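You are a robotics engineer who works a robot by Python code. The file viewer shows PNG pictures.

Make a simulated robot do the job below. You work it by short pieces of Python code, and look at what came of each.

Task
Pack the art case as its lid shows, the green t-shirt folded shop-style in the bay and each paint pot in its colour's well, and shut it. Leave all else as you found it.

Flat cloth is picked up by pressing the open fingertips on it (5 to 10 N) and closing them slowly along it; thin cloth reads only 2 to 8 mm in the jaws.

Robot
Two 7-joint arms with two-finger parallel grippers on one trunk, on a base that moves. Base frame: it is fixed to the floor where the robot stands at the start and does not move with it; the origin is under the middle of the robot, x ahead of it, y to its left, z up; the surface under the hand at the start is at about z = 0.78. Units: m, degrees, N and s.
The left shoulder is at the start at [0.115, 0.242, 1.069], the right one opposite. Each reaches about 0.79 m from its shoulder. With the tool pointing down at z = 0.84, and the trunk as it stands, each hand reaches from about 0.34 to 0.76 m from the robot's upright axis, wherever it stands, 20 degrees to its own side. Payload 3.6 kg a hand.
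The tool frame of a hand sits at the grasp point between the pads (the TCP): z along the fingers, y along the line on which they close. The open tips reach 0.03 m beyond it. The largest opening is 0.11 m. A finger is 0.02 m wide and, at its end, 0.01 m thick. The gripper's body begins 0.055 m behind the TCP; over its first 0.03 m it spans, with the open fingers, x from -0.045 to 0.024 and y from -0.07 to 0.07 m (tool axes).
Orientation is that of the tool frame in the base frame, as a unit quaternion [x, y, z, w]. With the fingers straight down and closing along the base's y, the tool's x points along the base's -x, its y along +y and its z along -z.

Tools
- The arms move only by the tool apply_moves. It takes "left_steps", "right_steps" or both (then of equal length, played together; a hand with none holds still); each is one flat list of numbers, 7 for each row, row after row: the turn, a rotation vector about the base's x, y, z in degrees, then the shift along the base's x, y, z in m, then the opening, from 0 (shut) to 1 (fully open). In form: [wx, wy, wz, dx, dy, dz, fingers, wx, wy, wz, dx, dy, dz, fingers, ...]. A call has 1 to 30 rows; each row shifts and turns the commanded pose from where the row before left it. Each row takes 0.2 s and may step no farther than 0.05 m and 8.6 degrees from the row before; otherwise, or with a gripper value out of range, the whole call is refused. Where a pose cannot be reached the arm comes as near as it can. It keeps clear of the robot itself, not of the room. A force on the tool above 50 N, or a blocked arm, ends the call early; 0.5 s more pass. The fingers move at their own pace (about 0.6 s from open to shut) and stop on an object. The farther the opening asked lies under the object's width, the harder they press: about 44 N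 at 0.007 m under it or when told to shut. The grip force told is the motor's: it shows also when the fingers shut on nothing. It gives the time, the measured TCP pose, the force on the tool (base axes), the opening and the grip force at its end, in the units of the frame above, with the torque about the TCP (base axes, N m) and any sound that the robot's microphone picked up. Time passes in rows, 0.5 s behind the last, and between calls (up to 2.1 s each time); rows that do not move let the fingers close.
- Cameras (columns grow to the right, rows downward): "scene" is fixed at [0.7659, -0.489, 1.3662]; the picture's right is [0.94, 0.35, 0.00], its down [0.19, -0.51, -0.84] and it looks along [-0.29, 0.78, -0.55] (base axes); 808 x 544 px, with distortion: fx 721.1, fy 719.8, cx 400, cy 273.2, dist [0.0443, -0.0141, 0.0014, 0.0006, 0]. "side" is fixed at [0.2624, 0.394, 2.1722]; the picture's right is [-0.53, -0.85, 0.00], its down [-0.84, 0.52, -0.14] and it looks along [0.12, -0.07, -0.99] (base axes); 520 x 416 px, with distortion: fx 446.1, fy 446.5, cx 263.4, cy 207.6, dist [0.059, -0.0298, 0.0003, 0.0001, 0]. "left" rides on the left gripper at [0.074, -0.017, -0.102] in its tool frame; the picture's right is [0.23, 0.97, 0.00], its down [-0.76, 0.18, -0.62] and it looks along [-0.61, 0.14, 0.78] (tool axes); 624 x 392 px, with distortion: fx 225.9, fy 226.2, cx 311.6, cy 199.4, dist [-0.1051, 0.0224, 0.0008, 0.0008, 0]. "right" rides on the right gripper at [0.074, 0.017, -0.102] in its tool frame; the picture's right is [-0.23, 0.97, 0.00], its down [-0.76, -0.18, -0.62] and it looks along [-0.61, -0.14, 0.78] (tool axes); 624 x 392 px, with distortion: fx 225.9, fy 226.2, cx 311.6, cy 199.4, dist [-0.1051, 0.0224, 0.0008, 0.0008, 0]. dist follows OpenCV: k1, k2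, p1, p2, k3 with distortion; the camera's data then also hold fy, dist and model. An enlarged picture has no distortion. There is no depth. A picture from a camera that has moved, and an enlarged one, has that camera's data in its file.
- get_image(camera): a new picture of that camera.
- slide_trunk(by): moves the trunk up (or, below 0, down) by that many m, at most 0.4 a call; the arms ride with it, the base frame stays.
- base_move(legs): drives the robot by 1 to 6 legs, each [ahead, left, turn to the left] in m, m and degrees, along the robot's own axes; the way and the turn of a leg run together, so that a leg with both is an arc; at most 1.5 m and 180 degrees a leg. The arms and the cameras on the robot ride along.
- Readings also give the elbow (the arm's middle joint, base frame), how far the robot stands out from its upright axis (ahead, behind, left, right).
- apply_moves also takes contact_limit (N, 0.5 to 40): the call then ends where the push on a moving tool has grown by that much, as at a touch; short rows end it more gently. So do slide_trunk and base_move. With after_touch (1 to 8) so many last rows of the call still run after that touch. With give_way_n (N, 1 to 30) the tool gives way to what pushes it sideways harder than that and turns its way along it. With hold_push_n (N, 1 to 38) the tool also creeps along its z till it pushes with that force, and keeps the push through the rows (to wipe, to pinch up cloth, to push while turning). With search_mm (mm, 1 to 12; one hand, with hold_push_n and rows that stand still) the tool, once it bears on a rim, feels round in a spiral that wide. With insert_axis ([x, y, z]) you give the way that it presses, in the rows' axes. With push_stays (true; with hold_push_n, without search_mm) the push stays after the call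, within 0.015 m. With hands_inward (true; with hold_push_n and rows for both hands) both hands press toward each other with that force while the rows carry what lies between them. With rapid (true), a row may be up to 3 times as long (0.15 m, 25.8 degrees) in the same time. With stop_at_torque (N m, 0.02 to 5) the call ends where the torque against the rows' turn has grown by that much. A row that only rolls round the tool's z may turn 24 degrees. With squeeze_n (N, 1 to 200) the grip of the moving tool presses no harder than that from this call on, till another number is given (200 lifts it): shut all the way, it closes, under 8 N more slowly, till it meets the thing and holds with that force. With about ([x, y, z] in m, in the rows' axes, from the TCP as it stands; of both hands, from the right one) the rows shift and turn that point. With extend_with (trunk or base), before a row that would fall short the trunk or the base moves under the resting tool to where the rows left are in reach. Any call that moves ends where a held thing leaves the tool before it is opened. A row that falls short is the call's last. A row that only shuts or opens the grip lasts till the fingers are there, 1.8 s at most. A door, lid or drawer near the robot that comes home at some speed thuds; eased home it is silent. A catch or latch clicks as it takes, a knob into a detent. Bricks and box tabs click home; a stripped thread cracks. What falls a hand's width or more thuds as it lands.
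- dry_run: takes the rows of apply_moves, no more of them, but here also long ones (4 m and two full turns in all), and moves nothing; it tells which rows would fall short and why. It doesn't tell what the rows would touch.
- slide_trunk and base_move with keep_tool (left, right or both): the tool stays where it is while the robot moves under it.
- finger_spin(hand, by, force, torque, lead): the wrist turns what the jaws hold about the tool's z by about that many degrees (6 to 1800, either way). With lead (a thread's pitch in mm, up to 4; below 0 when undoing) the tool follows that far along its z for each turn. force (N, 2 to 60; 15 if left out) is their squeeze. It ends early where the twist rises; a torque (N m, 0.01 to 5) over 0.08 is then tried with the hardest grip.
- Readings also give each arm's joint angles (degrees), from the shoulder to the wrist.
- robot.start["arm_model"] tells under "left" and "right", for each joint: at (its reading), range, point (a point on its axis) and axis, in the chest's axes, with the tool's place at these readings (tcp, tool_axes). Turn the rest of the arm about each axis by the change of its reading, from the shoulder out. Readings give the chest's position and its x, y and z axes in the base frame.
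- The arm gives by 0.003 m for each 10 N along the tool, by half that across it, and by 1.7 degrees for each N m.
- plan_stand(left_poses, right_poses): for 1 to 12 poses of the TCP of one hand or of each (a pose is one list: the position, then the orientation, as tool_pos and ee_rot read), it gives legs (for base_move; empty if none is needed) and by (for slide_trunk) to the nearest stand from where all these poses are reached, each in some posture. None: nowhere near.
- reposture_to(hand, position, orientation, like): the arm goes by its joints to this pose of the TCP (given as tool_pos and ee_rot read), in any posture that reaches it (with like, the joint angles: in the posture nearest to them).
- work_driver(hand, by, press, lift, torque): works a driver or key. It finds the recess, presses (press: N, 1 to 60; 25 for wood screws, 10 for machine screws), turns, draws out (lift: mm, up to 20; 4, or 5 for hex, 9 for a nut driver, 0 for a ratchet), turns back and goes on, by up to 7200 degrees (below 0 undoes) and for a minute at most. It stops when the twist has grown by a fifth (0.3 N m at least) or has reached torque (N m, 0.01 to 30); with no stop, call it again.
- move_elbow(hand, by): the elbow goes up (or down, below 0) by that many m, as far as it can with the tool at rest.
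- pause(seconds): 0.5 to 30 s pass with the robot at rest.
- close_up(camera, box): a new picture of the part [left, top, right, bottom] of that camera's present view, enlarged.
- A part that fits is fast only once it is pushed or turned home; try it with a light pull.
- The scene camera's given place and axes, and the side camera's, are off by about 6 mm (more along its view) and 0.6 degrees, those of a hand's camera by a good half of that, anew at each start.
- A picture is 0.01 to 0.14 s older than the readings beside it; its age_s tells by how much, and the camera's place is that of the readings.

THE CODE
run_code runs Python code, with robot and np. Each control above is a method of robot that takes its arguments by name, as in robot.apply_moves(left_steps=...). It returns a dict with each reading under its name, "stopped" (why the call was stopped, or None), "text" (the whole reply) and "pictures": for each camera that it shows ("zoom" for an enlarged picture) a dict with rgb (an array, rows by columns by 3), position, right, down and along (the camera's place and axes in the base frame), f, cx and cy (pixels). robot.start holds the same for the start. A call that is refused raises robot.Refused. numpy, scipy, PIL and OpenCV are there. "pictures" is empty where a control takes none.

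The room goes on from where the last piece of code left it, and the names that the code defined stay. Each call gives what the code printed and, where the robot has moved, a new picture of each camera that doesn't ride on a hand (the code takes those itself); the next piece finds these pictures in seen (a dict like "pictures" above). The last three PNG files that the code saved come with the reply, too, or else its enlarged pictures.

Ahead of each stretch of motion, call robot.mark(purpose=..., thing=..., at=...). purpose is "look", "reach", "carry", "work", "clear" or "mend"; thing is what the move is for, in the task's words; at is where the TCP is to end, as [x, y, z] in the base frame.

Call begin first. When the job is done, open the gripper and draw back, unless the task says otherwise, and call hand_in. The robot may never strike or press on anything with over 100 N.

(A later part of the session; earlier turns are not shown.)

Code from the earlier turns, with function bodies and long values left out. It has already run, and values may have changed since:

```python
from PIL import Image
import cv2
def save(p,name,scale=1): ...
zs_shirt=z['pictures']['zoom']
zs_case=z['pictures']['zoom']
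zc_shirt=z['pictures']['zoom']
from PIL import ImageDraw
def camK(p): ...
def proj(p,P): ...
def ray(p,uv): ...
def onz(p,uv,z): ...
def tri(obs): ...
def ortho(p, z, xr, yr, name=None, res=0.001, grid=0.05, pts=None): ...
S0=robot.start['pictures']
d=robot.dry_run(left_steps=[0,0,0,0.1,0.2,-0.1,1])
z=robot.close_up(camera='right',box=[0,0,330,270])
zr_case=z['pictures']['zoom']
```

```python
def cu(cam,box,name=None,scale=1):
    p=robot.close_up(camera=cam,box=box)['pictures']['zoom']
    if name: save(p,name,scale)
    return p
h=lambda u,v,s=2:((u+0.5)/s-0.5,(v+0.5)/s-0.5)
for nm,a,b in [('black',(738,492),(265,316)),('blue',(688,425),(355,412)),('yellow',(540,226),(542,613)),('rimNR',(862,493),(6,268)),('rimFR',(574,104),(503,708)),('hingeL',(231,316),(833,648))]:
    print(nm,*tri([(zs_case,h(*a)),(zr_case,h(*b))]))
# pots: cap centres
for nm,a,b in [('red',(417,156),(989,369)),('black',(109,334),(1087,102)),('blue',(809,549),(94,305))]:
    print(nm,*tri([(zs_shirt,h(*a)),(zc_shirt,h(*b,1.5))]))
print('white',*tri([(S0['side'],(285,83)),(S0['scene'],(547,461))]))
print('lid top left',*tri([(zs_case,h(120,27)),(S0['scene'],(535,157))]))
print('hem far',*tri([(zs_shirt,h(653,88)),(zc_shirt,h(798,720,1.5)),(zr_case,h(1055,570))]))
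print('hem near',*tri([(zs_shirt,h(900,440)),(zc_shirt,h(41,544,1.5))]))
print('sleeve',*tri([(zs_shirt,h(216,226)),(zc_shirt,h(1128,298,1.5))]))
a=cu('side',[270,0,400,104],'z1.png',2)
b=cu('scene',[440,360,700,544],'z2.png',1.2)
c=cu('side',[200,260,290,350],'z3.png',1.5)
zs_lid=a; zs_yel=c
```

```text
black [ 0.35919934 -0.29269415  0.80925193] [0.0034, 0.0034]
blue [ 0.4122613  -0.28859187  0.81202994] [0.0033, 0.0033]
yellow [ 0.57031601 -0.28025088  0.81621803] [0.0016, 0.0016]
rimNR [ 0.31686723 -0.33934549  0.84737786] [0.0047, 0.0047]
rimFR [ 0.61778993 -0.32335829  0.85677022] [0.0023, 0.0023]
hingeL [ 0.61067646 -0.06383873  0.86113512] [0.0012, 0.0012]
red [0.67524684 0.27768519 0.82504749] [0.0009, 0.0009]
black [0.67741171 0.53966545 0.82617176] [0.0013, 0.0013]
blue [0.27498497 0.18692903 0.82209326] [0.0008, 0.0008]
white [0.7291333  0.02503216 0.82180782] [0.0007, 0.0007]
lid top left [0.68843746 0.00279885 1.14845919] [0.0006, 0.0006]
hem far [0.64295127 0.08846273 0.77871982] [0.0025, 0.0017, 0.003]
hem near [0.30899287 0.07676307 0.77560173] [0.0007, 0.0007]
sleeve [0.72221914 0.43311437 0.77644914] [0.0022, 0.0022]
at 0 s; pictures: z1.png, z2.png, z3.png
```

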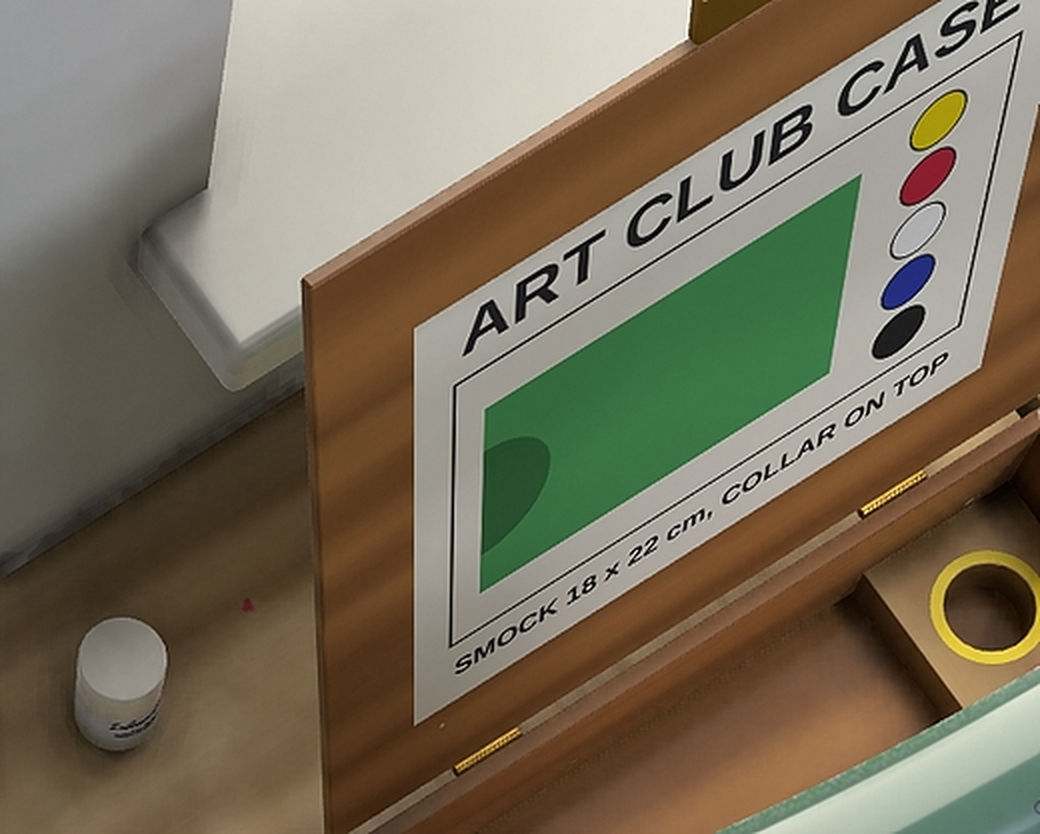

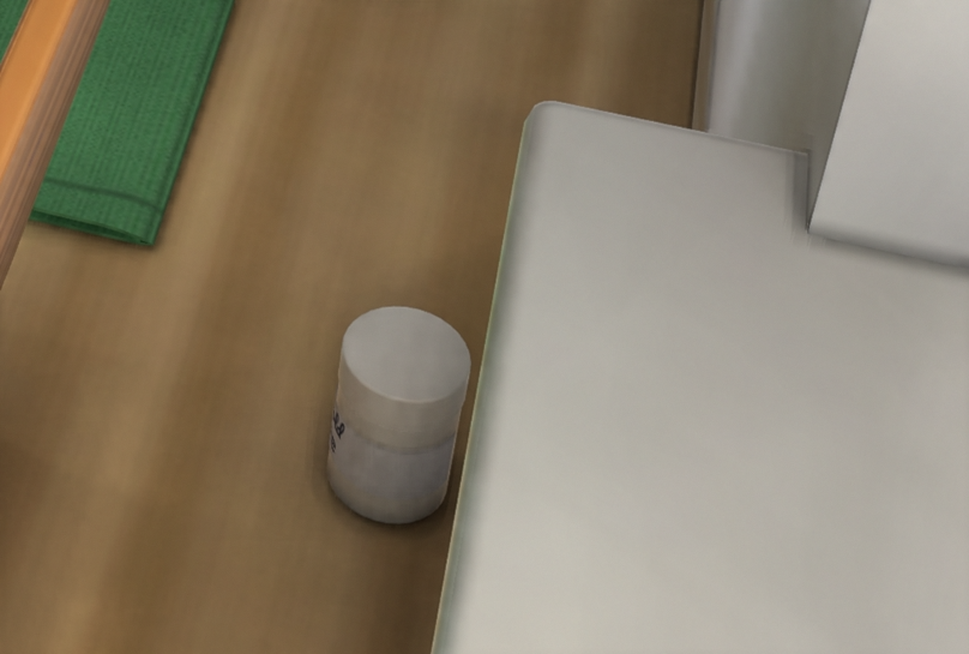

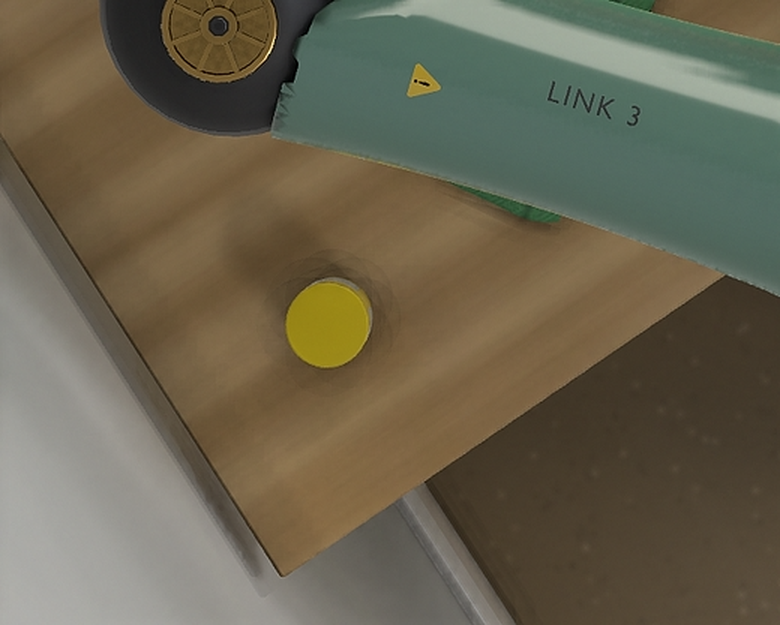

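```python
from scipy.spatial.transform import Rotation as Rot
from scipy.optimize import least_squares
print('sill',*tri([(zs_lid,h(240,345)),(b,h(528,112,1.2))]))
print('reveal',*tri([(zs_lid,h(208,187)),(b,h(809,232,1.2))]))
print('white',*tri([(zs_lid,h(122,658)),(b,h(406,355,1.2))]))
print('yellow',onz(zs_yel,[h(328,324,1.5)],0.823))
AM=robot.start['arm_model']
def fk(hand,q,chest_p,chest_R):
    m=AM[hand]; R=np.eye(3); t=np.zeros(3); pts=[]; axs=[]
    for i in range(7):
        a=np.array(m['axis'][i]);a=a/np.linalg.norm(a); p=np.array(m['point'][i])
        pts.append(R@p+t); axs.append(R@a)
        Ri=Rot.from_rotvec(a*np.radians(q[i]-m['at'][i])).as_matrix()
        t=t+R@(p-Ri@p); R=R@Ri
    T=np.array(m['tool_axes']).T
    U,_,Vt=np.linalg.svd(T);T=U@Vt
    tcp=R@np.array(m['tcp'])+t
    W=lambda x: chest_R@x+chest_p
    return W(tcp),chest_R@R@T,np.array([W(p) for p in pts]),np.array([chest_R@a for a in axs])
def chest(r):
    R=np.array(r['chest axes']).T; U,_,Vt=np.linalg.svd(R)
    return np.array(r['chest position']),U@Vt
cp,cR=chest(robot.start)
for hd in ('left','right'):
    o=fk(hd,robot.start[hd+'_joint angles'],cp,cR); print(np.round(o[0],3),np.round(o[1],2),np.round(o[2],3))
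print(robot.plan_stand(left_poses=[[0.54,0.5,0.81,0,1,0,0]],right_poses=[[0.39,0.5,0.81,0,1,0,0]]))
print(robot.dry_run(right_steps=[0,0,0,-0.045,0.456,-0.21,1])['text'])
```

```text
sill [ 0.75304133 -0.03276973  0.9713211 ] [0.0025, 0.0025]
reveal [ 0.81175632 -0.05389242  0.97376433] [0.0002, 0.0002]
white [0.72899399 0.02510125 0.82379024] [0.0005, 0.0005]
yellow [[0.21800654 0.51592453 0.823     ]]
[0.522 0.242 0.946] [[-1. -0. -0.]
 [-0.  1. -0.]
 [ 0. -0. -1.]] [[0.116 0.173 1.069]
 [0.116 0.241 1.069]
 [0.177 0.312 1.069]
 [0.34  0.46  1.077]
 [0.415 0.401 1.097]
 [0.522 0.242 1.136]
 [0.522 0.242 1.081]]
[0.437 0.043 1.022] [[-1.  0. -0.]
 [ 0.  1. -0.]
 [ 0. -0. -1.]] [[ 0.116 -0.174  1.069]
 [ 0.116 -0.242  1.069]
 [ 0.201 -0.251  1.107]
 [ 0.402 -0.243  1.197]
 [ 0.431 -0.152  1.21 ]
 [ 0.437  0.044  1.212]
 [ 0.437  0.043  1.157]]
{'stopped': None, 'text': 'legs: [[0.075, 0.3, 0.0], [0.0, 0.0, 15.0]]\nby: 0.1', 'legs': [[0.075, 0.3, 0.0], [0.0, 0.0, 15.0]], 'by': 0.1, 'pictures': {}}
right hand would fall short: row 1 (row 1: joint 2 at its end (1 is at the shoulder); short by 0.335 m and 0.0 degrees; no clear posture reaches the last pose from here; it does with the base 0.0 m ahead and 0.3 to the left; with extend_with the robot looks for a place from which the rows are in reach)
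at 0 s; pictures: scene, side
```

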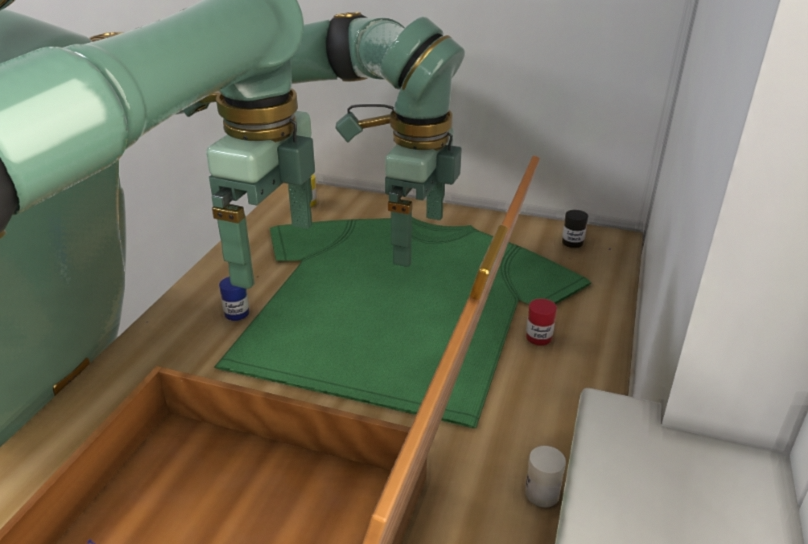

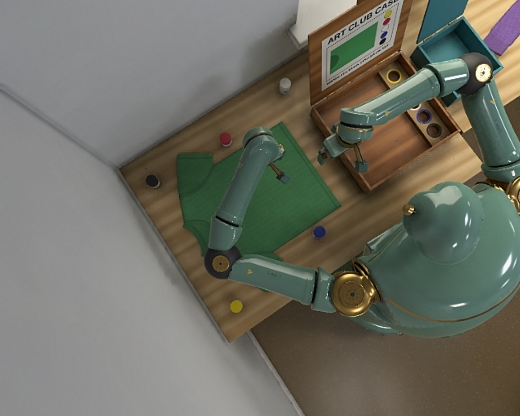

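```python
def ony(p,uv,y):
    c,v=ray(p,uv); t=(y-c[1])/v[:,1]; return c+v*t[:,None]
zz=cu('scene',[0,200,260,480],'z1.png',1.3)
print(ony(S0['scene'],[(70,377)],0.0))
print(ony(S0['scene'],[(118,335),(125,270),(122,190)],0.09))
print('table edge',onz(S0['scene'],[(300,186),(120,342),(0,450)],0.778))
print('table edge side',onz(S0['side'],[(231,342),(290,305),(484,178),(119,169)],0.778))
for by in ([0.70,0.42],[0.68,0.42],[0.66,0.42]):
    print(by,robot.plan_stand(left_poses=[[by[0],by[1],0.81,0.7071,0.7071,0,0]])['text'])
for q in ([0.7071,0.7071,0,0],[-0.7071,0.7071,0,0]):
    print(q,robot.plan_stand(left_poses=[[0.69,0.42,0.81]+q,[0.24,0.41,0.81]+q],right_poses=[[0.62,0.11,0.81]+q,[0.33,0.10,0.81]+q])['text'])
```

```text
[[0.15516014 0.         0.77560316]]
[[0.15294849 0.09       0.77334558]
 [0.19174056 0.09       0.88451547]
 [0.216203   0.09       0.99756743]]
table edge [[ 0.17964631  0.56174685  0.778     ]
 [ 0.16975982  0.07430191  0.778     ]
 [ 0.17097873 -0.12137367  0.778     ]]
table edge side [[ 0.13542924  0.58695679  0.778     ]
 [ 0.13379259  0.37793133  0.778     ]
 [ 0.14744749 -0.35074566  0.778     ]
 [ 0.7780111   0.6149827   0.778     ]]
[0.7, 0.42] legs: [[0.0, 0.15, 0.0], [0.0, 0.0, -30.0]]
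by: 0.0
[0.68, 0.42] legs: [[0.0, 0.15, 0.0], [0.0, 0.0, -30.0]]
by: 0.0
[0.66, 0.42] legs: [[0.0, 0.075, 0.0], [0.0, 0.0, -30.0]]
by: 0.0
[0.7071, 0.7071, 0, 0] legs: None
by: None
[-0.7071, 0.7071, 0, 0] legs: None
by: None
at 0 s; pictures: scene, side, z1.png
```

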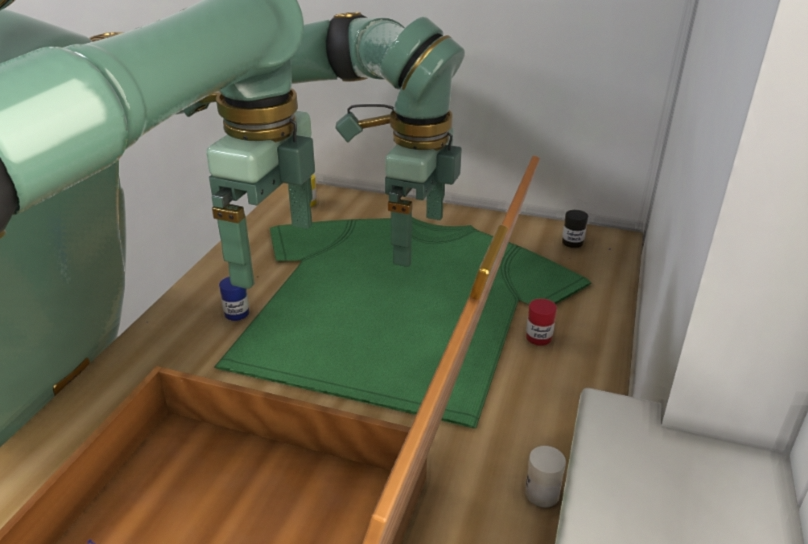

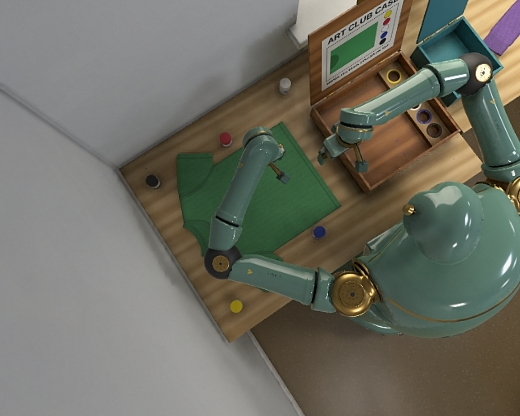

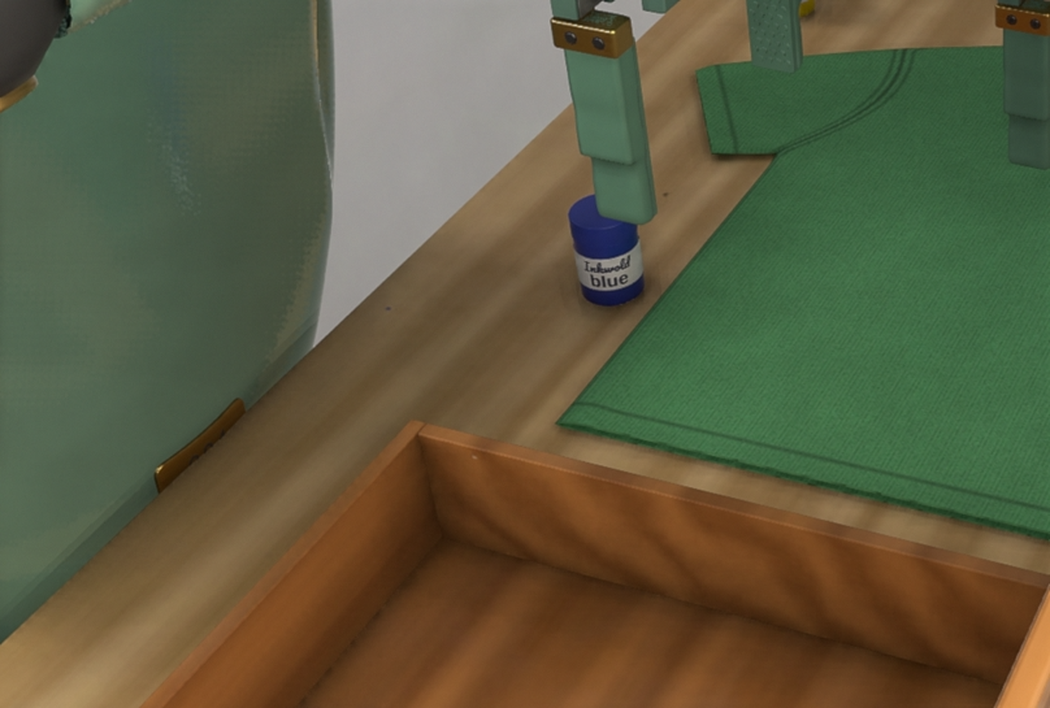

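```python
p=cu('scene',[210,330,360,431],'z1.png',1.3)
ZT=0.778
def ik(hand,p,R,q0,cp,cR,elbow=None,wq=0.0):
    rg=np.array(AM[hand]['range'])
    def f(q):
        t,T,pts,_=fk(hand,q,cp,cR)
        e=[(t-p)*100,Rot.from_matrix(T@R.T).as_rotvec()*20,(q-q0)*max(wq,1e-4)]
        if elbow is not None: e.append((pts[3]-elbow)*0.5)
        return np.concatenate(e)
    s=least_squares(f,np.clip(q0,rg[:,0]+1.1,rg[:,1]-1.1),bounds=(rg[:,0]+1,rg[:,1]-1),max_nfev=60)
    t,T,pts,_=fk(hand,s.x,cp,cR)
    return s.x,np.linalg.norm(t-p),pts
R0=np.array([[-1,0,0],[0,1,0],[0,0,-1.]])
def RZ(a): return Rot.from_euler('z',a,degrees=True).as_matrix()
def RV(ax,a):
    ax=np.array(ax,float); return Rot.from_rotvec(ax/np.linalg.norm(ax)*np.radians(a)).as_matrix()
def down(yaw,tilt_y=0,tilt_x=0):
    # yaw 0: closing along base y, camera toward -x; tilt about the tool's own y / x
    return RZ(yaw)@R0@RV([0,1,0],tilt_y)@RV([1,0,0],tilt_x)
# shirt outline from the fixed cameras
pts={'hemF':[(zs_shirt,h(653,88)),(zc_shirt,h(798,720,1.5))],'hemN':[(zs_shirt,h(900,440)),(zc_shirt,h(41,544,1.5))],
'tipF':[(zs_shirt,h(216,226)),(zc_shirt,h(1128,298,1.5))],'lowF':[(zs_shirt,h(360,221))],'pitF':[(zs_shirt,h(368,271)),(zc_shirt,h(922,352,1.5))],
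'neckF':[(zs_shirt,h(240,529)),(zc_shirt,h(783,134,1.5))],'neckN':[(zs_shirt,h(319,650))],'pitN':[(zs_shirt,h(618,633)),(zc_shirt,h(292,237,1.5))],
'lowN':[(zc_shirt,h(220,237,1.5))],'tipN':[(zc_shirt,h(201,141,1.5))]}
H0=np.array([0.4765,0.0815]); th=np.radians(2.0); U=np.array([np.cos(th),np.sin(th)]); V=np.array([-np.sin(th),np.cos(th)])
for k,o in pts.items():
    r=[onz(p_,[uv],0.780)[0][:2] for p_,uv in o]
    print(k,[np.round(x,4) for x in r],[np.round([(x-H0)@U,(x-H0)@V],4) for x in r])
def W(u,v,z): return np.r_[H0+u*U+v*V,z]
```

```text
hemF [array([0.6407, 0.0905]), array([0.6428, 0.085 ])] [array([0.1644, 0.0033]), array([ 0.1664, -0.0023])]
hemN [array([0.3094, 0.0782]), array([0.3118, 0.0722])] [array([-0.1671,  0.0025]), array([-0.1649, -0.0035])]
tipF [array([0.7233, 0.4336]), array([0.7205, 0.426 ])] [array([0.2589, 0.3432]), array([0.2559, 0.3358])]
lowF [array([0.6688, 0.3377])] [array([0.2011, 0.2493])]
pitF [array([0.6318, 0.3525]), array([0.6337, 0.3435])] [array([0.1647, 0.2655]), array([0.1663, 0.2564])]
neckF [array([0.5122, 0.5352]), array([0.5121, 0.5275])] [array([0.0515, 0.4522]), array([0.0512, 0.4445])]
neckN [array([0.4036, 0.5307])] [array([-0.0572,  0.4515])]
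pitN [array([0.2979, 0.3354]), array([0.3   , 0.3308])] [array([-0.1696,  0.26  ]), array([-0.1677,  0.2553])]
lowN [array([0.2644, 0.3175])] [array([-0.2037,  0.2433])]
tipN [array([0.205 , 0.4044])] [array([-0.2601,  0.3322])]
at 0 s; pictures: z1.png
```

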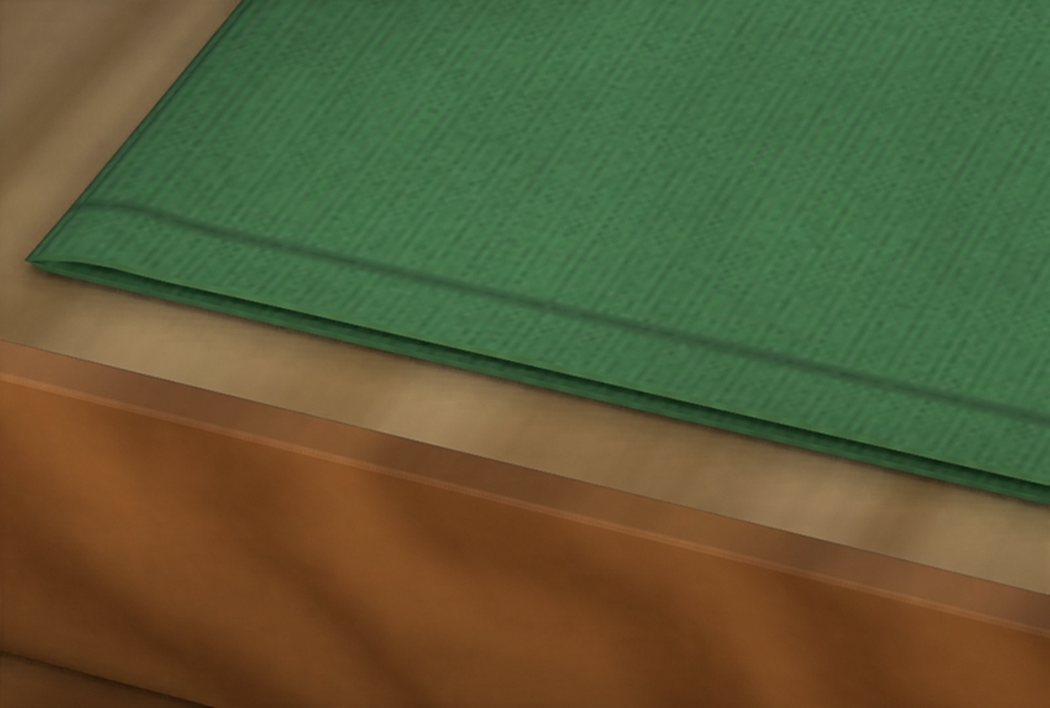

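```python
cp0,cR0=chest(robot.start)
def stand(x,y,hd,dz=0):
    return RZ(hd)@(cp0+[0,0,dz])+[x,y,0],RZ(hd)@cR0
def swivels(hand,p,R,cp,cR,q0,step=15,n=8):
    # walk round the elbow circle both ways from the posture nearest q0
    q,e,pts=ik(hand,p,R,np.array(q0,float),cp,cR,wq=0.002)
    out=[(0,q,e,pts)]
    for sg in (1,-1):
        qq,pp=q,pts
        for i in range(1,n+1):
            ax=pp[5]-pp[1]; el=pp[1]+RV(ax,sg*step)@(pp[3]-pp[1])
            qq,e,p2=ik(hand,p,R,qq,cp,cR,elbow=el)
            if e>0.003 or np.linalg.norm(p2[3]-pp[3])<0.01: break
            pp=p2; out.append((sg*i*step,qq,e,pp))
    return sorted(out,key=lambda o:o[0])
qL0=np.array(robot.start['left_joint angles']); qR0=np.array(robot.start['right_joint angles'])
np.set_printoptions(precision=3,suppress=True,linewidth=160)
for st in [(0,0.10,0)]:
  for P in ([0.672,0.429,0.81],[0.5,0.42,0.95],[0.38,0.42,0.82]):
    for yaw in (92,):
        print(st,P,yaw)
        for s,q,e,pp in swivels('left',np.array(P),down(yaw),*stand(*st),qL0):
            print('  ',s,np.round(q),round(e,4),pp[3])
for P in ([0.617,0.115,0.81],[0.40,0.11,0.85]):
    print('R',P)
    for s,q,e,pp in swivels('right',np.array(P),down(-88),*stand(0,0.1,0),qR0,n=4):
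        print('  ',s,np.round(q),round(e,4),pp[3])
```

```text
(0, 0.1, 0) [0.672, 0.429, 0.81] 92
   -120 [  76.   -1.   25.   51.   28. -137.  125.] 0.0 [0.401 0.347 0.939]
   -105 [  74.    4.   12.   51.   46. -140.  134.] 0.0 [0.396 0.371 0.933]
   -90 [  74.   10.   -1.   51.   61. -141.  141.] 0.0 [0.392 0.397 0.932]
   -75 [  75.   16.  -15.   51.   74. -138.  145.] 0.0 [0.389 0.422 0.938]
   -60 [  77.   22.  -29.   51.   85. -132.  147.] 0.0 [0.387 0.444 0.951]
   -45 [  81.   26.  -43.   51.   94. -125.  147.] 0.0 [0.386 0.462 0.967]
   -30 [  85.   30.  -57.   51.  102. -118.  146.] 0.0 [0.387 0.475 0.986]
   -15 [  91.   32.  -71.   51.  109. -110.  144.] 0.0 [0.388 0.484 1.007]
   0 [  98.   33.  -88.   51.  118. -101.  141.] 0.0 [0.39  0.488 1.032]
   15 [ 104.   33. -104.   51.  127.  -93.  137.] 0.0 [0.394 0.485 1.056]
   30 [ 111.   30. -121.   51.  137.  -85.  132.] 0.0 [0.398 0.477 1.079]
   45 [ 116.   27. -136.   51.  148.  -78.  126.] 0.0 [0.403 0.463 1.1  ]
   60 [ 119.   24. -146.   51.  157.  -74.  122.] 0.0 [0.406 0.451 1.112]
(0, 0.1, 0) [0.5, 0.42, 0.95] 92
   0 [ 133.   61. -111.  108.  138. -108.  171.] 0.0 [0.275 0.602 1.139]
   15 [ 151.   55. -136.  108.  139.  -92.  160.] 0.0 [0.268 0.585 1.194]
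   30 [ 157.   50. -146.  108.  141.  -84.  154.] 0.0 [0.266 0.57  1.221]
(0, 0.1, 0) [0.38, 0.42, 0.82] 92
   0 [ 144.   73. -146.  134.  108.  -81.  171.] 0.0026 [0.213 0.636 1.115]
R [0.617, 0.115, 0.81]
   -60 [ 120.  -15. -146.   51.  -54.   71.  -70.] 0.0 [ 0.41  -0.047  1.121]
   -45 [ 117.  -11. -137.   51.  -67.   75.  -67.] 0.0 [ 0.416 -0.062  1.11 ]
   -30 [ 113.   -7. -124.   51.  -84.   81.  -65.] 0.0 [ 0.422 -0.079  1.091]
   -15 [ 107.   -5. -111.   51. -101.   89.  -66.] 0.0 [ 0.425 -0.09   1.068]
   0 [ 102.   -3.  -99.   51. -117.   97.  -68.] 0.0 [ 0.425 -0.097  1.043]
   15 [  96.   -3.  -86.   51. -134.  106.  -72.] 0.0 [ 0.422 -0.098  1.018]
   30 [  90.   -4.  -73.   51. -152.  115.  -79.] 0.0 [ 0.416 -0.093  0.994]
   45 [  86.   -5.  -65.   51. -163.  120.  -84.] 0.0 [ 0.411 -0.087  0.979]
R [0.4, 0.11, 0.85]
   -60 [ 141.   -3. -128.  113.  -75.   52.  -15.] 0.0 [ 0.378 -0.102  1.236]
   -45 [ 131.    3. -119.  113.  -91.   66.  -13.] 0.0 [ 0.403 -0.136  1.193]
   -30 [ 121.    8. -109.  113. -105.   81.  -15.] 0.0 [ 0.42  -0.161  1.141]
   -15 [ 109.   11.  -99.  113. -120.   98.  -21.] 0.0 [ 0.427 -0.175  1.083]
   0 [  97.   12.  -87.  113. -136.  116.  -30.] 0.0 [ 0.424 -0.178  1.023]
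   15 [  85.   10.  -76.  113. -156.  136.  -45.] 0.0 [ 0.41  -0.169  0.965]
   30 [  82.    9.  -73.  113. -163.  142.  -50.] 0.0 [ 0.405 -0.165  0.951]
at 0 s; pictures: none, as the robot has not moved
```

```python
from scipy.interpolate import PchipInterpolator, CubicSpline
from scipy.spatial.transform import Slerp
LAST=dict(robot.start)
def upd(r):
    for k,v in r.items():
        if k not in('pictures',): LAST[k]=v
    return r
def pose(hd):
    return np.array(LAST[hd+'_tool_pos'],float),Rot.from_quat(LAST[hd+'_ee_rot']).as_matrix()
GR={'left':1.0,'right':1.0}
def show(r,extra=True):
    print('t',r.get('t'),'stopped:',r['stopped'])
    for hd in('left','right'):
        if hd+'_tool_pos' in r:
            print(' ',hd,r[hd+'_tool_pos'],'F',r[hd+'_contact_force'],'w',r[hd+'_gripper_width'],'g',r[hd+'_grasp_force'],'el',r[hd+'_elbow'],'q',r[hd+'_joint angles'])
    print('  base',r.get('robot x, y, heading'),'out',r.get('stands out'),'chest',r.get('chest position'))
    known=('t:','left_','right_','trunk travel','robot x','stands out','chest')
    for ln in r['text'].split('\n'):
        if not ln.startswith(known): print('  |',ln)
def sample(ways,speed=0.03,rot=7.0,ease=True,n=None,smooth=True):
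    # ways: {hand:[(p,R,g),...]} first entry = start; equal lengths
    hs=list(ways); m=len(ways[hs[0]]); seg=np.full(m-1,1e-3)
    for hd in hs:
        w=ways[hd]
        for i in range(m-1):
            a=np.degrees(Rot.from_matrix(w[i+1][1]@w[i][1].T).magnitude())
            seg[i]=max(seg[i],np.linalg.norm(np.array(w[i+1][0])-w[i][0])/speed,a/rot,abs(w[i+1][2]-w[i][2])/0.25)
    s=np.r_[0,np.cumsum(seg)]
    if n is None: n=int(np.ceil(s[-1]))+(2 if ease else 0)
    wt=np.ones(n)
    if ease and n>=5: wt[[0,-1]]=0.35; wt[[1,-2]]=0.7
    t=np.clip(np.cumsum(wt)/wt.sum()*s[-1],0,s[-1])
    out={}
    for hd in hs:
        w=ways[hd]; P=np.array([x[0] for x in w],float)
        Pt=PchipInterpolator(s,P)(t) if (smooth and m>2) else np.array([np.interp(t,s,P[:,k]) for k in range(3)]).T
        Rt=Slerp(s,Rot.from_matrix(np.array([x[1] for x in w])))(t).as_matrix()
        G=np.interp(t,s,[x[2] for x in w])
        out[hd]=[w[0]]+[(Pt[i],Rt[i],G[i]) for i in range(n)]
    return out
def torows(seq):
    rows=[]
    for a,b in zip(seq[:-1],seq[1:]):
        rows.append(list(np.degrees(Rot.from_matrix(b[1]@a[1].T).as_rotvec()))+list(np.array(b[0])-a[0])+[float(np.clip(b[2],0,1))])
    return np.array(rows)
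def plan(left=None,right=None,**kw):
    ways={}
    for hd,w in(('left',left),('right',right)):
        if w is not None: ways[hd]=[pose(hd)+(GR[hd],)]+[(np.array(x[0],float),x[1],x[2]) for x in w]
    return sample(ways,**kw)
def sim(seq,hd,q0=None,ch=None,every=3,verbose=True):
    q=np.array(LAST[hd+'_joint angles'] if q0 is None else q0,float); cp,cR=chest(LAST) if ch is None else ch
    res=[]
    for i,(p,R,g) in enumerate(seq[1:]):
        q,e,pts=ik(hd,p,R,q,cp,cR,wq=0.002); res.append((q,e,pts))
        if verbose and (i%every==0 or i==len(seq)-2 or e>0.002): print('  ',hd[0],i,p,np.round(q),'err %.3f'%e,'el',pts[3],'wr',pts[5])
    return res
def dry(S):
    kw={hd+'_steps':[float(x) for x in torows(S[hd])[:30].ravel()] for hd in S}
    return robot.dry_run(**kw)['text']
def go(S,quiet=False,**kw):
    R_={hd:torows(S[hd]) for hd in S}; n=len(next(iter(R_.values())))
    for hd,x in R_.items():
        assert np.linalg.norm(x[:,3:6],axis=1).max()<=0.05 and np.linalg.norm(x[:,:3],axis=1).max()<=8.6,(hd,np.linalg.norm(x[:,3:6],axis=1).max(),np.linalg.norm(x[:,:3],axis=1).max())
    for i in range(0,n,30):
        r=upd(robot.apply_moves(**{hd+'_steps':[float(v) for v in x[i:i+30].ravel()] for hd,x in R_.items()},**kw))
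        for hd,x in R_.items(): GR[hd]=float(x[i:i+30][-1,6])
        if r['stopped']: break
    if not quiet: show(r)
    return r
V3=np.r_[V,0]; U3=np.r_[U,0]
def TP(tip,R): return np.array(tip)-0.03*R[:,2]      # TCP for a fingertip place
def pitch(a,yaw=-88): return RV(V3,-a)@down(yaw)      # a>0: fingers point away from the robot
print(pitch(30)[:,2])
B=(-0.12,-0.03,10)
def ride(hd,B):
    p,R=pose(hd); return RZ(B[2])@p+[B[0],B[1],0],RZ(B[2])@R,1.0
for hd,du,v,q0 in(('left',0,0.338,qL0),('right',0.072,0.022,qR0)):
    w=[ride(hd,B),(W(-0.2075+du,v,0.86),pitch(0),0.4),(W(-0.2075+du,v,0.81),pitch(0),0.4)]
    for u,z,a in[(-0.12,0.93,0),(0.0,1.02,20),(-0.1,1.15,30),(-0.2,1.24,40),(-0.1,1.15,30),(0.0,1.05,30)]:
        w.append((TP(W(u,v,z-du),pitch(a)),pitch(a),0))
    S=sample({hd:w},speed=0.045)
    sim(S[hd],hd,q0,stand(*B),every=3)
```

```text
[ 0.5    0.017 -0.866]
   l 0 [0.348 0.304 0.946] [ 105.   51.  -78.  106.  139. -127.   98.] err 0.000 el [0.13  0.486 1.075] wr [0.347 0.304 1.136]
   l 3 [0.316 0.341 0.942] [ 101.   59.  -72.  111.  140. -130.   78.] err 0.000 el [0.09  0.509 1.063] wr [0.316 0.341 1.132]
   l 6 [0.289 0.374 0.932] [  94.   66.  -66.  115.  139. -131.   54.] err 0.000 el [0.052 0.524 1.05 ] wr [0.289 0.374 1.122]
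   l 9 [0.27  0.397 0.913] [  85.   71.  -60.  118.  136. -129.   28.] err 0.000 el [0.022 0.532 1.04 ] wr [0.27  0.397 1.103]
   l 12 [0.259 0.41  0.885] [  76.   74.  -55.  119.  129. -123.    1.] err 0.000 el [0.002 0.535 1.03 ] wr [0.259 0.41  1.075]
   l 15 [0.257 0.412 0.811] [  63.   73.  -54.  117.  113. -110.  -22.] err 0.000 el [-0.006  0.532  1.006] wr [0.257 0.412 1.001]
   l 18 [0.315 0.414 0.918] [  87.   64.  -60.  105.  135. -133.  -10.] err 0.000 el [0.057 0.521 1.033] wr [0.315 0.414 1.108]
   l 21 [0.429 0.418 1.016] [ 100.   47.  -55.   82.  128. -138.  -17.] err 0.000 el [0.141 0.478 1.063] wr [0.387 0.417 1.201]
   l 24 [0.416 0.418 1.113] [ 108.   50.  -52.   86.  129. -138.  -15.] err 0.000 el [0.126 0.487 1.098] wr [0.335 0.415 1.285]
   l 27 [0.301 0.414 1.219] [ 130.   63.  -58.   99.  151. -145.   -2.] err 0.000 el [0.048 0.515 1.151] wr [0.195 0.41  1.376]
   l 30 [0.27  0.412 1.243] [ 137.   65.  -60.  101.  158. -148.    2.] err 0.000 el [0.028 0.517 1.162] wr [0.158 0.409 1.397]
   l 33 [0.386 0.417 1.142] [ 112.   55.  -52.   94.  132. -136.  -13.] err 0.000 el [0.1   0.501 1.108] wr [0.291 0.413 1.307]
   l 36 [0.45  0.419 1.076] [ 100.   49.  -47.   87.  114. -125.  -25.] err 0.000 el [0.134 0.483 1.066] wr [0.355 0.415 1.241]
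   r 0 [0.303 0.089 1.022] [ 129.    6.  -90.   94. -102.  110. -125.] err 0.000 el [ 0.318 -0.2    1.197] wr [0.303 0.089 1.212]
   r 3 [0.316 0.093 1.014] [ 128.    5.  -90.   91. -103.  111. -108.] err 0.000 el [ 0.321 -0.197  1.188] wr [0.316 0.092 1.204]
   r 6 [0.327 0.095 0.991] [ 124.    5.  -91.   91. -107.  110.  -88.] err 0.000 el [ 0.328 -0.194  1.169] wr [0.327 0.095 1.181]
   r 9 [0.335 0.097 0.953] [ 119.    5.  -92.   91. -111.  108.  -66.] err 0.000 el [ 0.336 -0.192  1.141] wr [0.335 0.097 1.143]
   r 12 [0.339 0.099 0.902] [ 112.    5.  -93.   91. -117.  106.  -43.] err 0.000 el [ 0.342 -0.191  1.102] wr [0.339 0.098 1.092]
   r 15 [0.34  0.099 0.813] [ 101.    4.  -97.   90. -125.  100.  -27.] err 0.000 el [ 0.342 -0.188  1.04 ] wr [0.34  0.099 1.003]
   r 18 [0.39  0.101 0.92 ] [ 114.    4.  -93.   85. -122.  106.  -35.] err 0.000 el [ 0.34  -0.188  1.114] wr [0.368 0.1   1.109]
   r 21 [0.455 0.103 1.006] [ 125.    3.  -95.   78. -126.  106.  -41.] err 0.000 el [ 0.326 -0.183  1.169] wr [0.383 0.1   1.181]
   r 24 [0.354 0.099 1.11 ] [ 141.    3.  -89.   92. -125.  117.  -33.] err 0.000 el [ 0.285 -0.191  1.25 ] wr [0.257 0.096 1.274]
   r 27 [0.257 0.096 1.191] [ 157.   -0.  -82.   96. -122.  127.  -31.] err 0.000 el [ 0.22  -0.185  1.314] wr [0.136 0.092 1.337]
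   r 30 [0.365 0.1   1.1  ] [ 139.    3.  -89.   92. -125.  116.  -33.] err 0.000 el [ 0.291 -0.192  1.242] wr [0.27  0.096 1.265]
   r 33 [0.45  0.103 1.016] [ 127.    4.  -96.   84. -131.  105.  -35.] err 0.000 el [ 0.323 -0.188  1.18 ] wr [0.355 0.099 1.18 ]
   r 34 [0.461 0.103 1.004] [ 125.    3.  -97.   83. -132.  103.  -35.] err 0.000 el [ 0.326 -0.187  1.171] wr [0.366 0.1   1.169]
at 0 s; pictures: none, as the robot has not moved
```

```python
print('baseboard',onz(S0['side'],[(250,332),(304,415)],0.0),onz(S0['side'],[(243,335),(296,415)],0.08))
robot.mark(purpose='reach',thing='green t-shirt',at=[float(x) for x in W(-0.2075,0.338,0.81)])
# an arc: ahead/left are along the robot's own axes while it turns
c=RZ(-6)@np.array([-0.15,-0.08,0])
r=upd(robot.base_move(legs=[[float(c[0]),float(c[1]),12.0]])); show(r)
```

```text
baseboard [[ 0.056  0.595  0.   ]
 [-0.384  0.575  0.   ]] [[ 0.069  0.622  0.08 ]
 [-0.341  0.598  0.08 ]]
t 2.0 stopped: None
  left [0.3091, 0.2668, 0.9471] F [-0.2, 0.1, -0.2] w 0.1096 g 0.0 el [0.0843, 0.4426, 1.0764] q [106.1, 49.4, -78.5, 105.1, 138.6, -126.8, 101.2]
  right [0.2663, 0.0539, 1.0211] F [0.1, 0.1, -1.6] w 0.1102 g 0.0 el [0.2933, -0.2341, 1.1982] q [129.6, 5.6, -90.1, 93.9, -101.4, 110.3, -127.3]
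  base [-0.1492, -0.0843, 12.0] out [0.577, 0.319, 0.53, 0.307] chest [-0.0548, -0.0599, 1.0744]
at 2 s; pictures: scene, side
```

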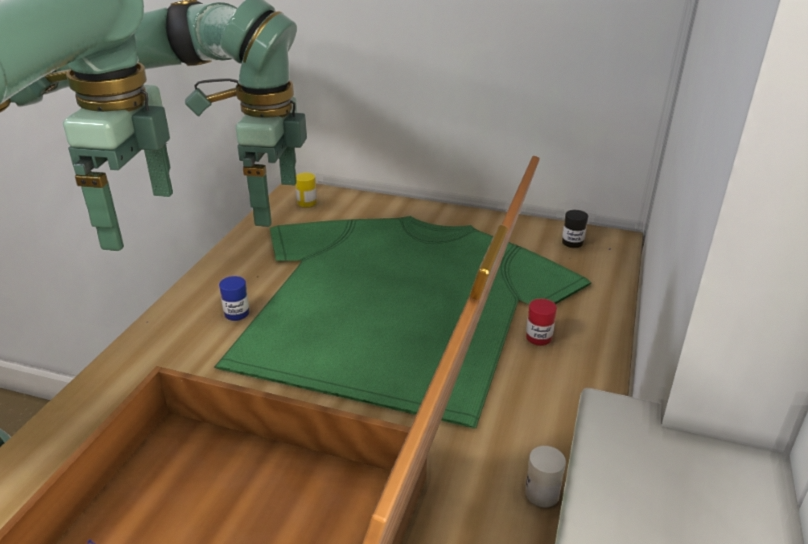

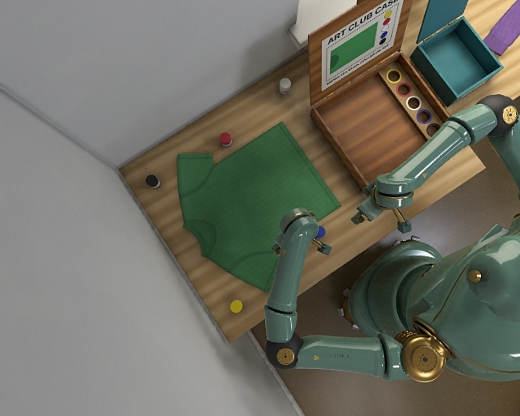

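```python
zs_case2=cu('side',[305,40,475,190]); zs_wells=cu('side',[365,60,465,140]); zs_shirt2=cu('side',[150,110,350,300]); zc_shirt2=cu('scene',[200,170,620,453])
ortho(zs_case2,0.812,(0.28,0.66),(-0.38,0.04),'o1.png',res=0.0005)
wL=0.045; wR=0.040
gL=W(-0.2075,0.338,0); gR=W(-0.133,0.024,0)
S=plan(left=[(gL+[0,0,0.87],pitch(0),0.5),(gL+[0,0,0.828],pitch(0),wL/0.11)],
       right=[(gR+[0,0,0.89],pitch(0),0.5),(gR+[0,0,0.828],pitch(0),wR/0.11)],speed=0.035,rot=7.5)
print(dry(S)); sim(S['left'],'left',every=4); 
robot.mark(purpose='reach',thing='green t-shirt',at=[float(x) for x in gL+[0,0,0.81]])
r=go(S)
l=robot.get_image(camera='left')['pictures']['left']; rr=robot.get_image(camera='right')['pictures']['right']
Image.fromarray(np.vstack([l['rgb'],rr['rgb']])).save('h.png')
zz=cu('scene',[180,170,400,400],'z1.png',1.3)
```

```text
every row is in reach
   l 0 [0.307 0.273 0.947] [ 106.   51.  -78.  105.  139. -128.   98.] err 0.000 el [0.082 0.444 1.076] wr [0.307 0.273 1.137]
   l 4 [0.285 0.335 0.94 ] [  98.   59.  -69.  106.  139. -133.   66.] err 0.000 el [0.038 0.467 1.056] wr [0.285 0.335 1.13 ]
   l 8 [0.268 0.383 0.921] [  87.   65.  -59.  105.  136. -134.   31.] err 0.000 el [0.005 0.478 1.035] wr [0.268 0.383 1.111]
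   l 12 [0.259 0.408 0.891] [  75.   67.  -50.  104.  130. -132.   -4.] err 0.000 el [-0.014  0.48   1.014] wr [0.259 0.408 1.081]
   l 16 [0.257 0.412 0.837] [  63.   65.  -44.  104.  119. -124.  -26.] err 0.000 el [-0.022  0.475  0.985] wr [0.257 0.412 1.027]
   l 17 [0.257 0.412 0.828] [  62.   65.  -44.  103.  117. -123.  -27.] err 0.000 el [-0.023  0.474  0.981] wr [0.257 0.412 1.018]
t 6.8 stopped: None
  left [0.255, 0.4125, 0.8278] F [0.6, -0.3, -0.3] w 0.0454 g 0.0 el [-0.0235, 0.4759, 0.9812] q [61.6, 64.8, -43.2, 103.5, 117.7, -123.5, -27.0]
  right [0.343, 0.1003, 0.8314] F [0.6, 0.7, -0.8] w 0.0401 g 0.1 el [0.306, -0.1842, 1.0568] q [104.1, -2.6, -97.3, 74.1, -120.1, 99.4, -33.7]
  base [-0.1491, -0.0843, 12.0] out [0.58, 0.319, 0.59, 0.297] chest [-0.0548, -0.0599, 1.0739]
  | left joints allow a turn about the tool's z of: [160.0, -200.0]
  | right joints allow a turn about the tool's z of: [220.0, -140.0]
at 7 s; pictures: scene, side, o1.png, h.png, z1.png
```

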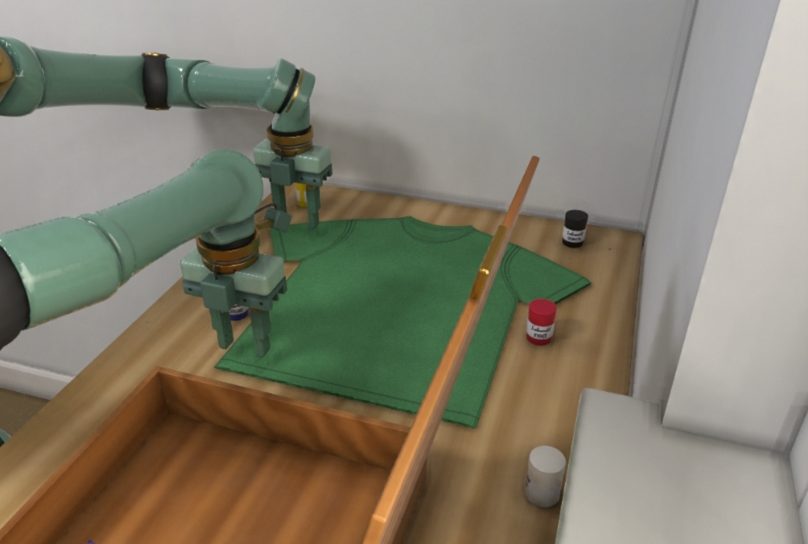

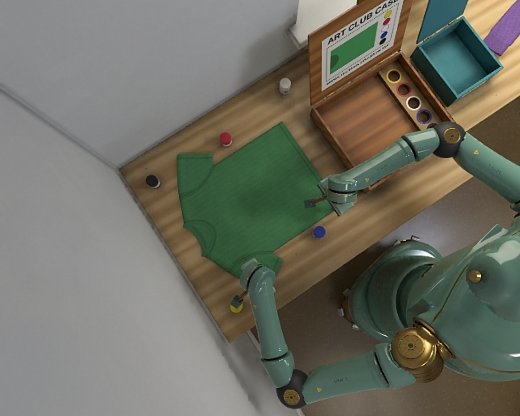

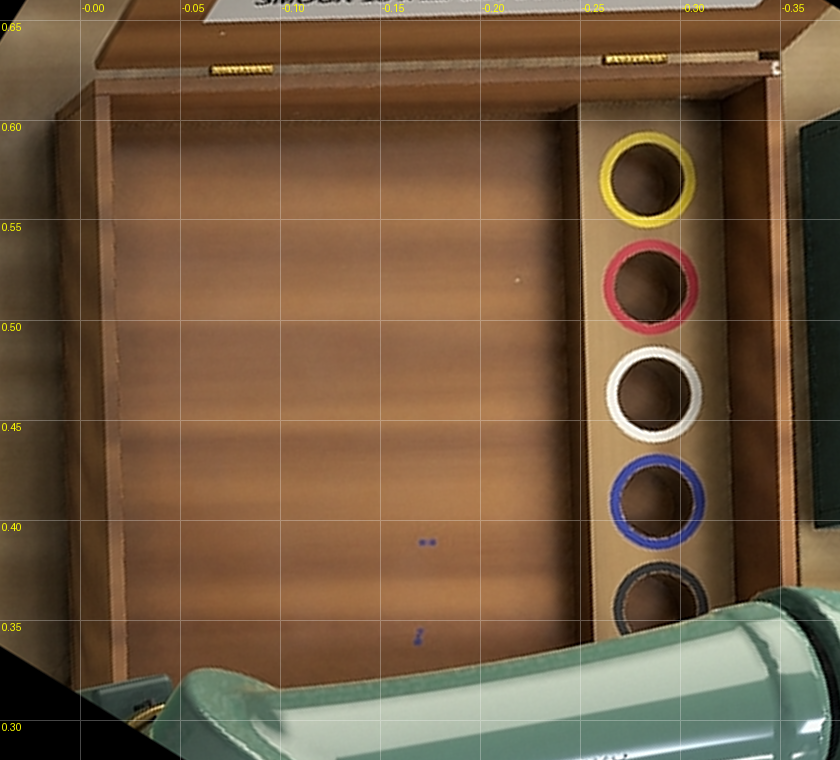

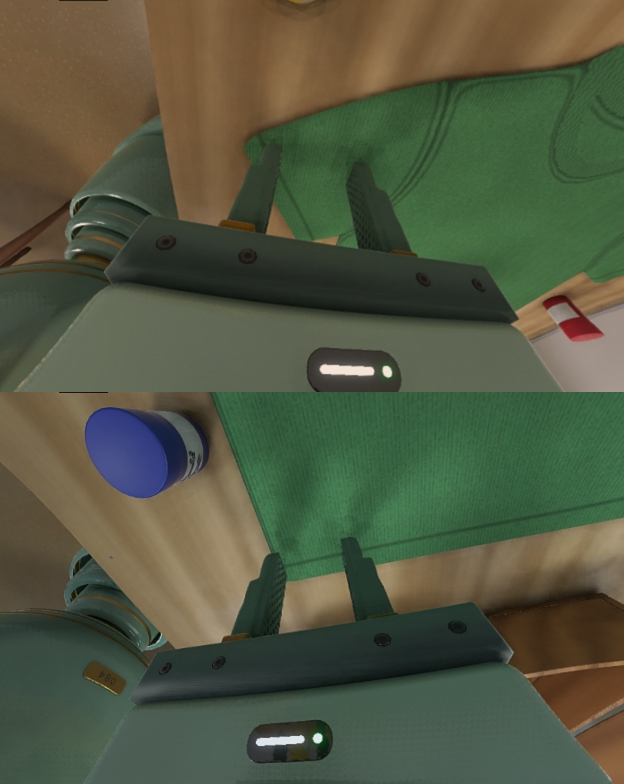

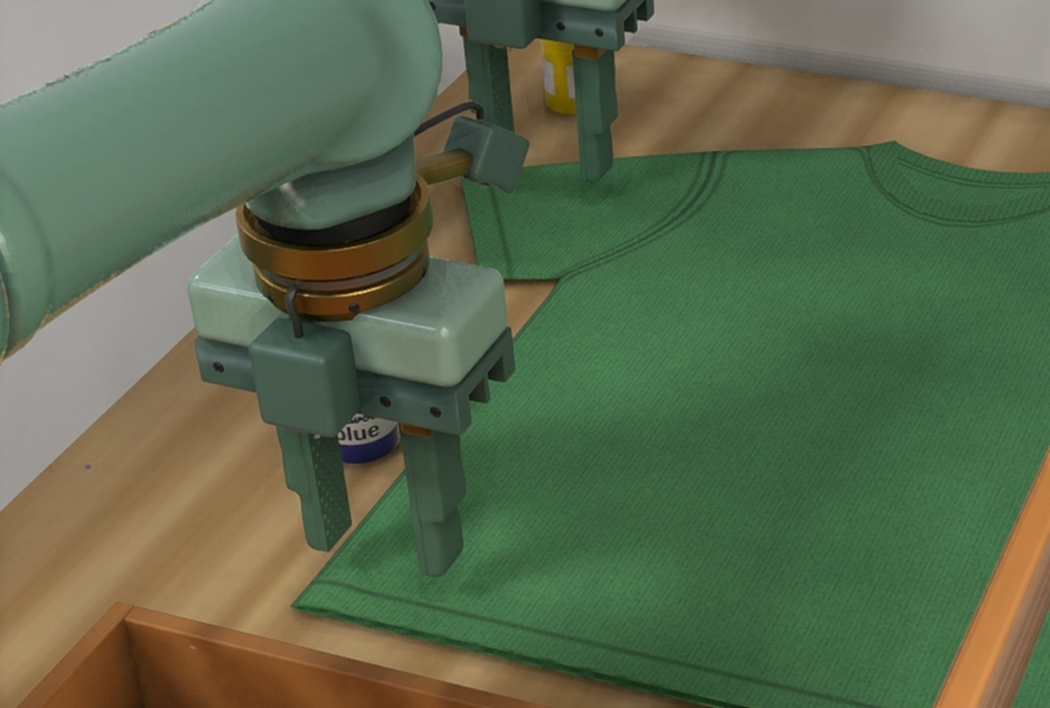

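```python
def tipsxy(hd,w=None):
    p,R=pose(hd); w=LAST[hd+'_gripper_width'] if w is None else w
    return [p+R@np.array([sx*0.01,sy*(w/2+t),0.03]) for sx in(-1,1) for sy in(-1,1) for t in(0,0.01)]
ortho(l,0.780,(0.17,0.37),(0.30,0.50),'o1.png',res=0.0003,grid=0.02,pts=tipsxy('left'))
ortho(rr,0.780,(0.26,0.46),(0.02,0.22),'o2.png',res=0.0003,grid=0.02,pts=tipsxy('right'))
```

```text
at 7 s; pictures: o1.png, o2.png
```

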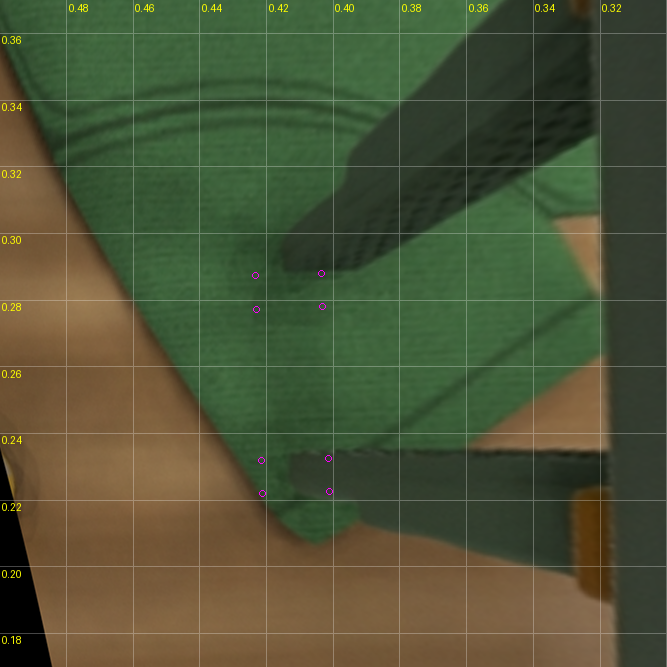

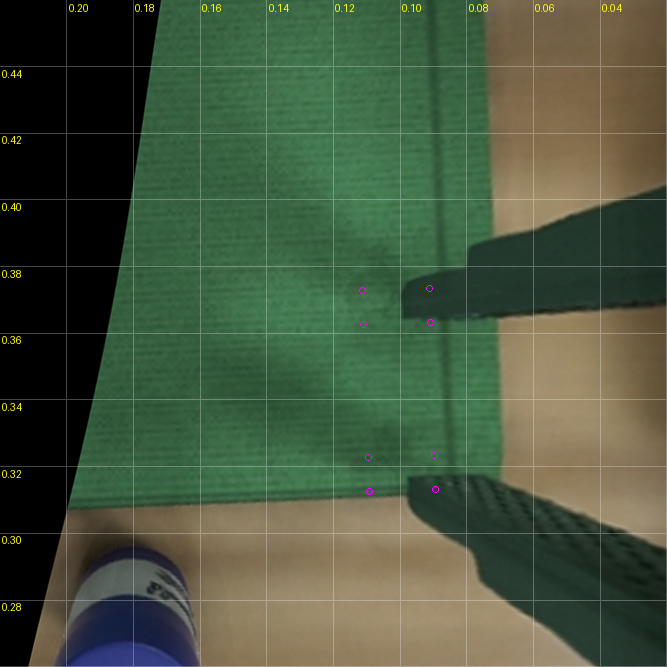

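```python
pL,_=pose('left'); pR,_=pose('right')
S=plan(left=[([pL[0]+0.002,pL[1]-0.002,0.813],pitch(0),GR['left'])],right=[([pR[0]+0.002,pR[1]-0.003,0.813],pitch(0),GR['right'])],n=3,ease=False)
r=go(S,contact_limit=6)
def still(n,**kw):
    hs=kw.pop('hands',('left','right'))
    return upd(robot.apply_moves(**{hd+'_steps':[0,0,0,0,0,0,GR[hd]]*n for hd in hs},**kw))
r=still(5,hold_push_n=7); show(r)
```

```text
t 8.1 stopped: None
  left [0.258, 0.4095, 0.8143] F [-0.5, 1.1, 1.1] w 0.0454 g 0.2 el [-0.0237, 0.4698, 0.9735] q [59.7, 63.8, -43.1, 103.3, 114.3, -121.5, -28.1]
  right [0.3437, 0.0972, 0.8129] F [0.1, 0.1, 0.7] w 0.0397 g 0.0 el [0.3082, -0.1865, 1.0467] q [102.2, -2.3, -98.2, 73.8, -120.8, 97.7, -33.3]
  base [-0.1491, -0.0843, 12.0] out [0.58, 0.319, 0.588, 0.297] chest [-0.0549, -0.0599, 1.0739]
  | left joints allow a turn about the tool's z of: [160.0, -200.0]
  | right joints allow a turn about the tool's z of: [220.0, -140.0]
t 9.5 stopped: None
  left [0.2571, 0.4104, 0.8124] F [1.3, -1.3, 7.8] w 0.0454 g 0.0 el [-0.0222, 0.4719, 0.9694] q [59.4, 63.7, -43.0, 103.1, 113.8, -121.0, -28.5]
  right [0.3446, 0.0981, 0.8124] F [1.2, 0.8, 7.0] w 0.04 g 0.1 el [0.3082, -0.1865, 1.0467] q [102.1, -2.4, -98.3, 73.8, -121.0, 97.5, -33.1]
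  base [-0.1491, -0.0843, 12.0] out [0.58, 0.319, 0.587, 0.298] chest [-0.056, -0.0602, 1.0733]
  | left joints allow a turn about the tool's z of: [160.0, -200.0]
  | right joints allow a turn about the tool's z of: [220.0, -140.0]
at 10 s; pictures: scene, side
```

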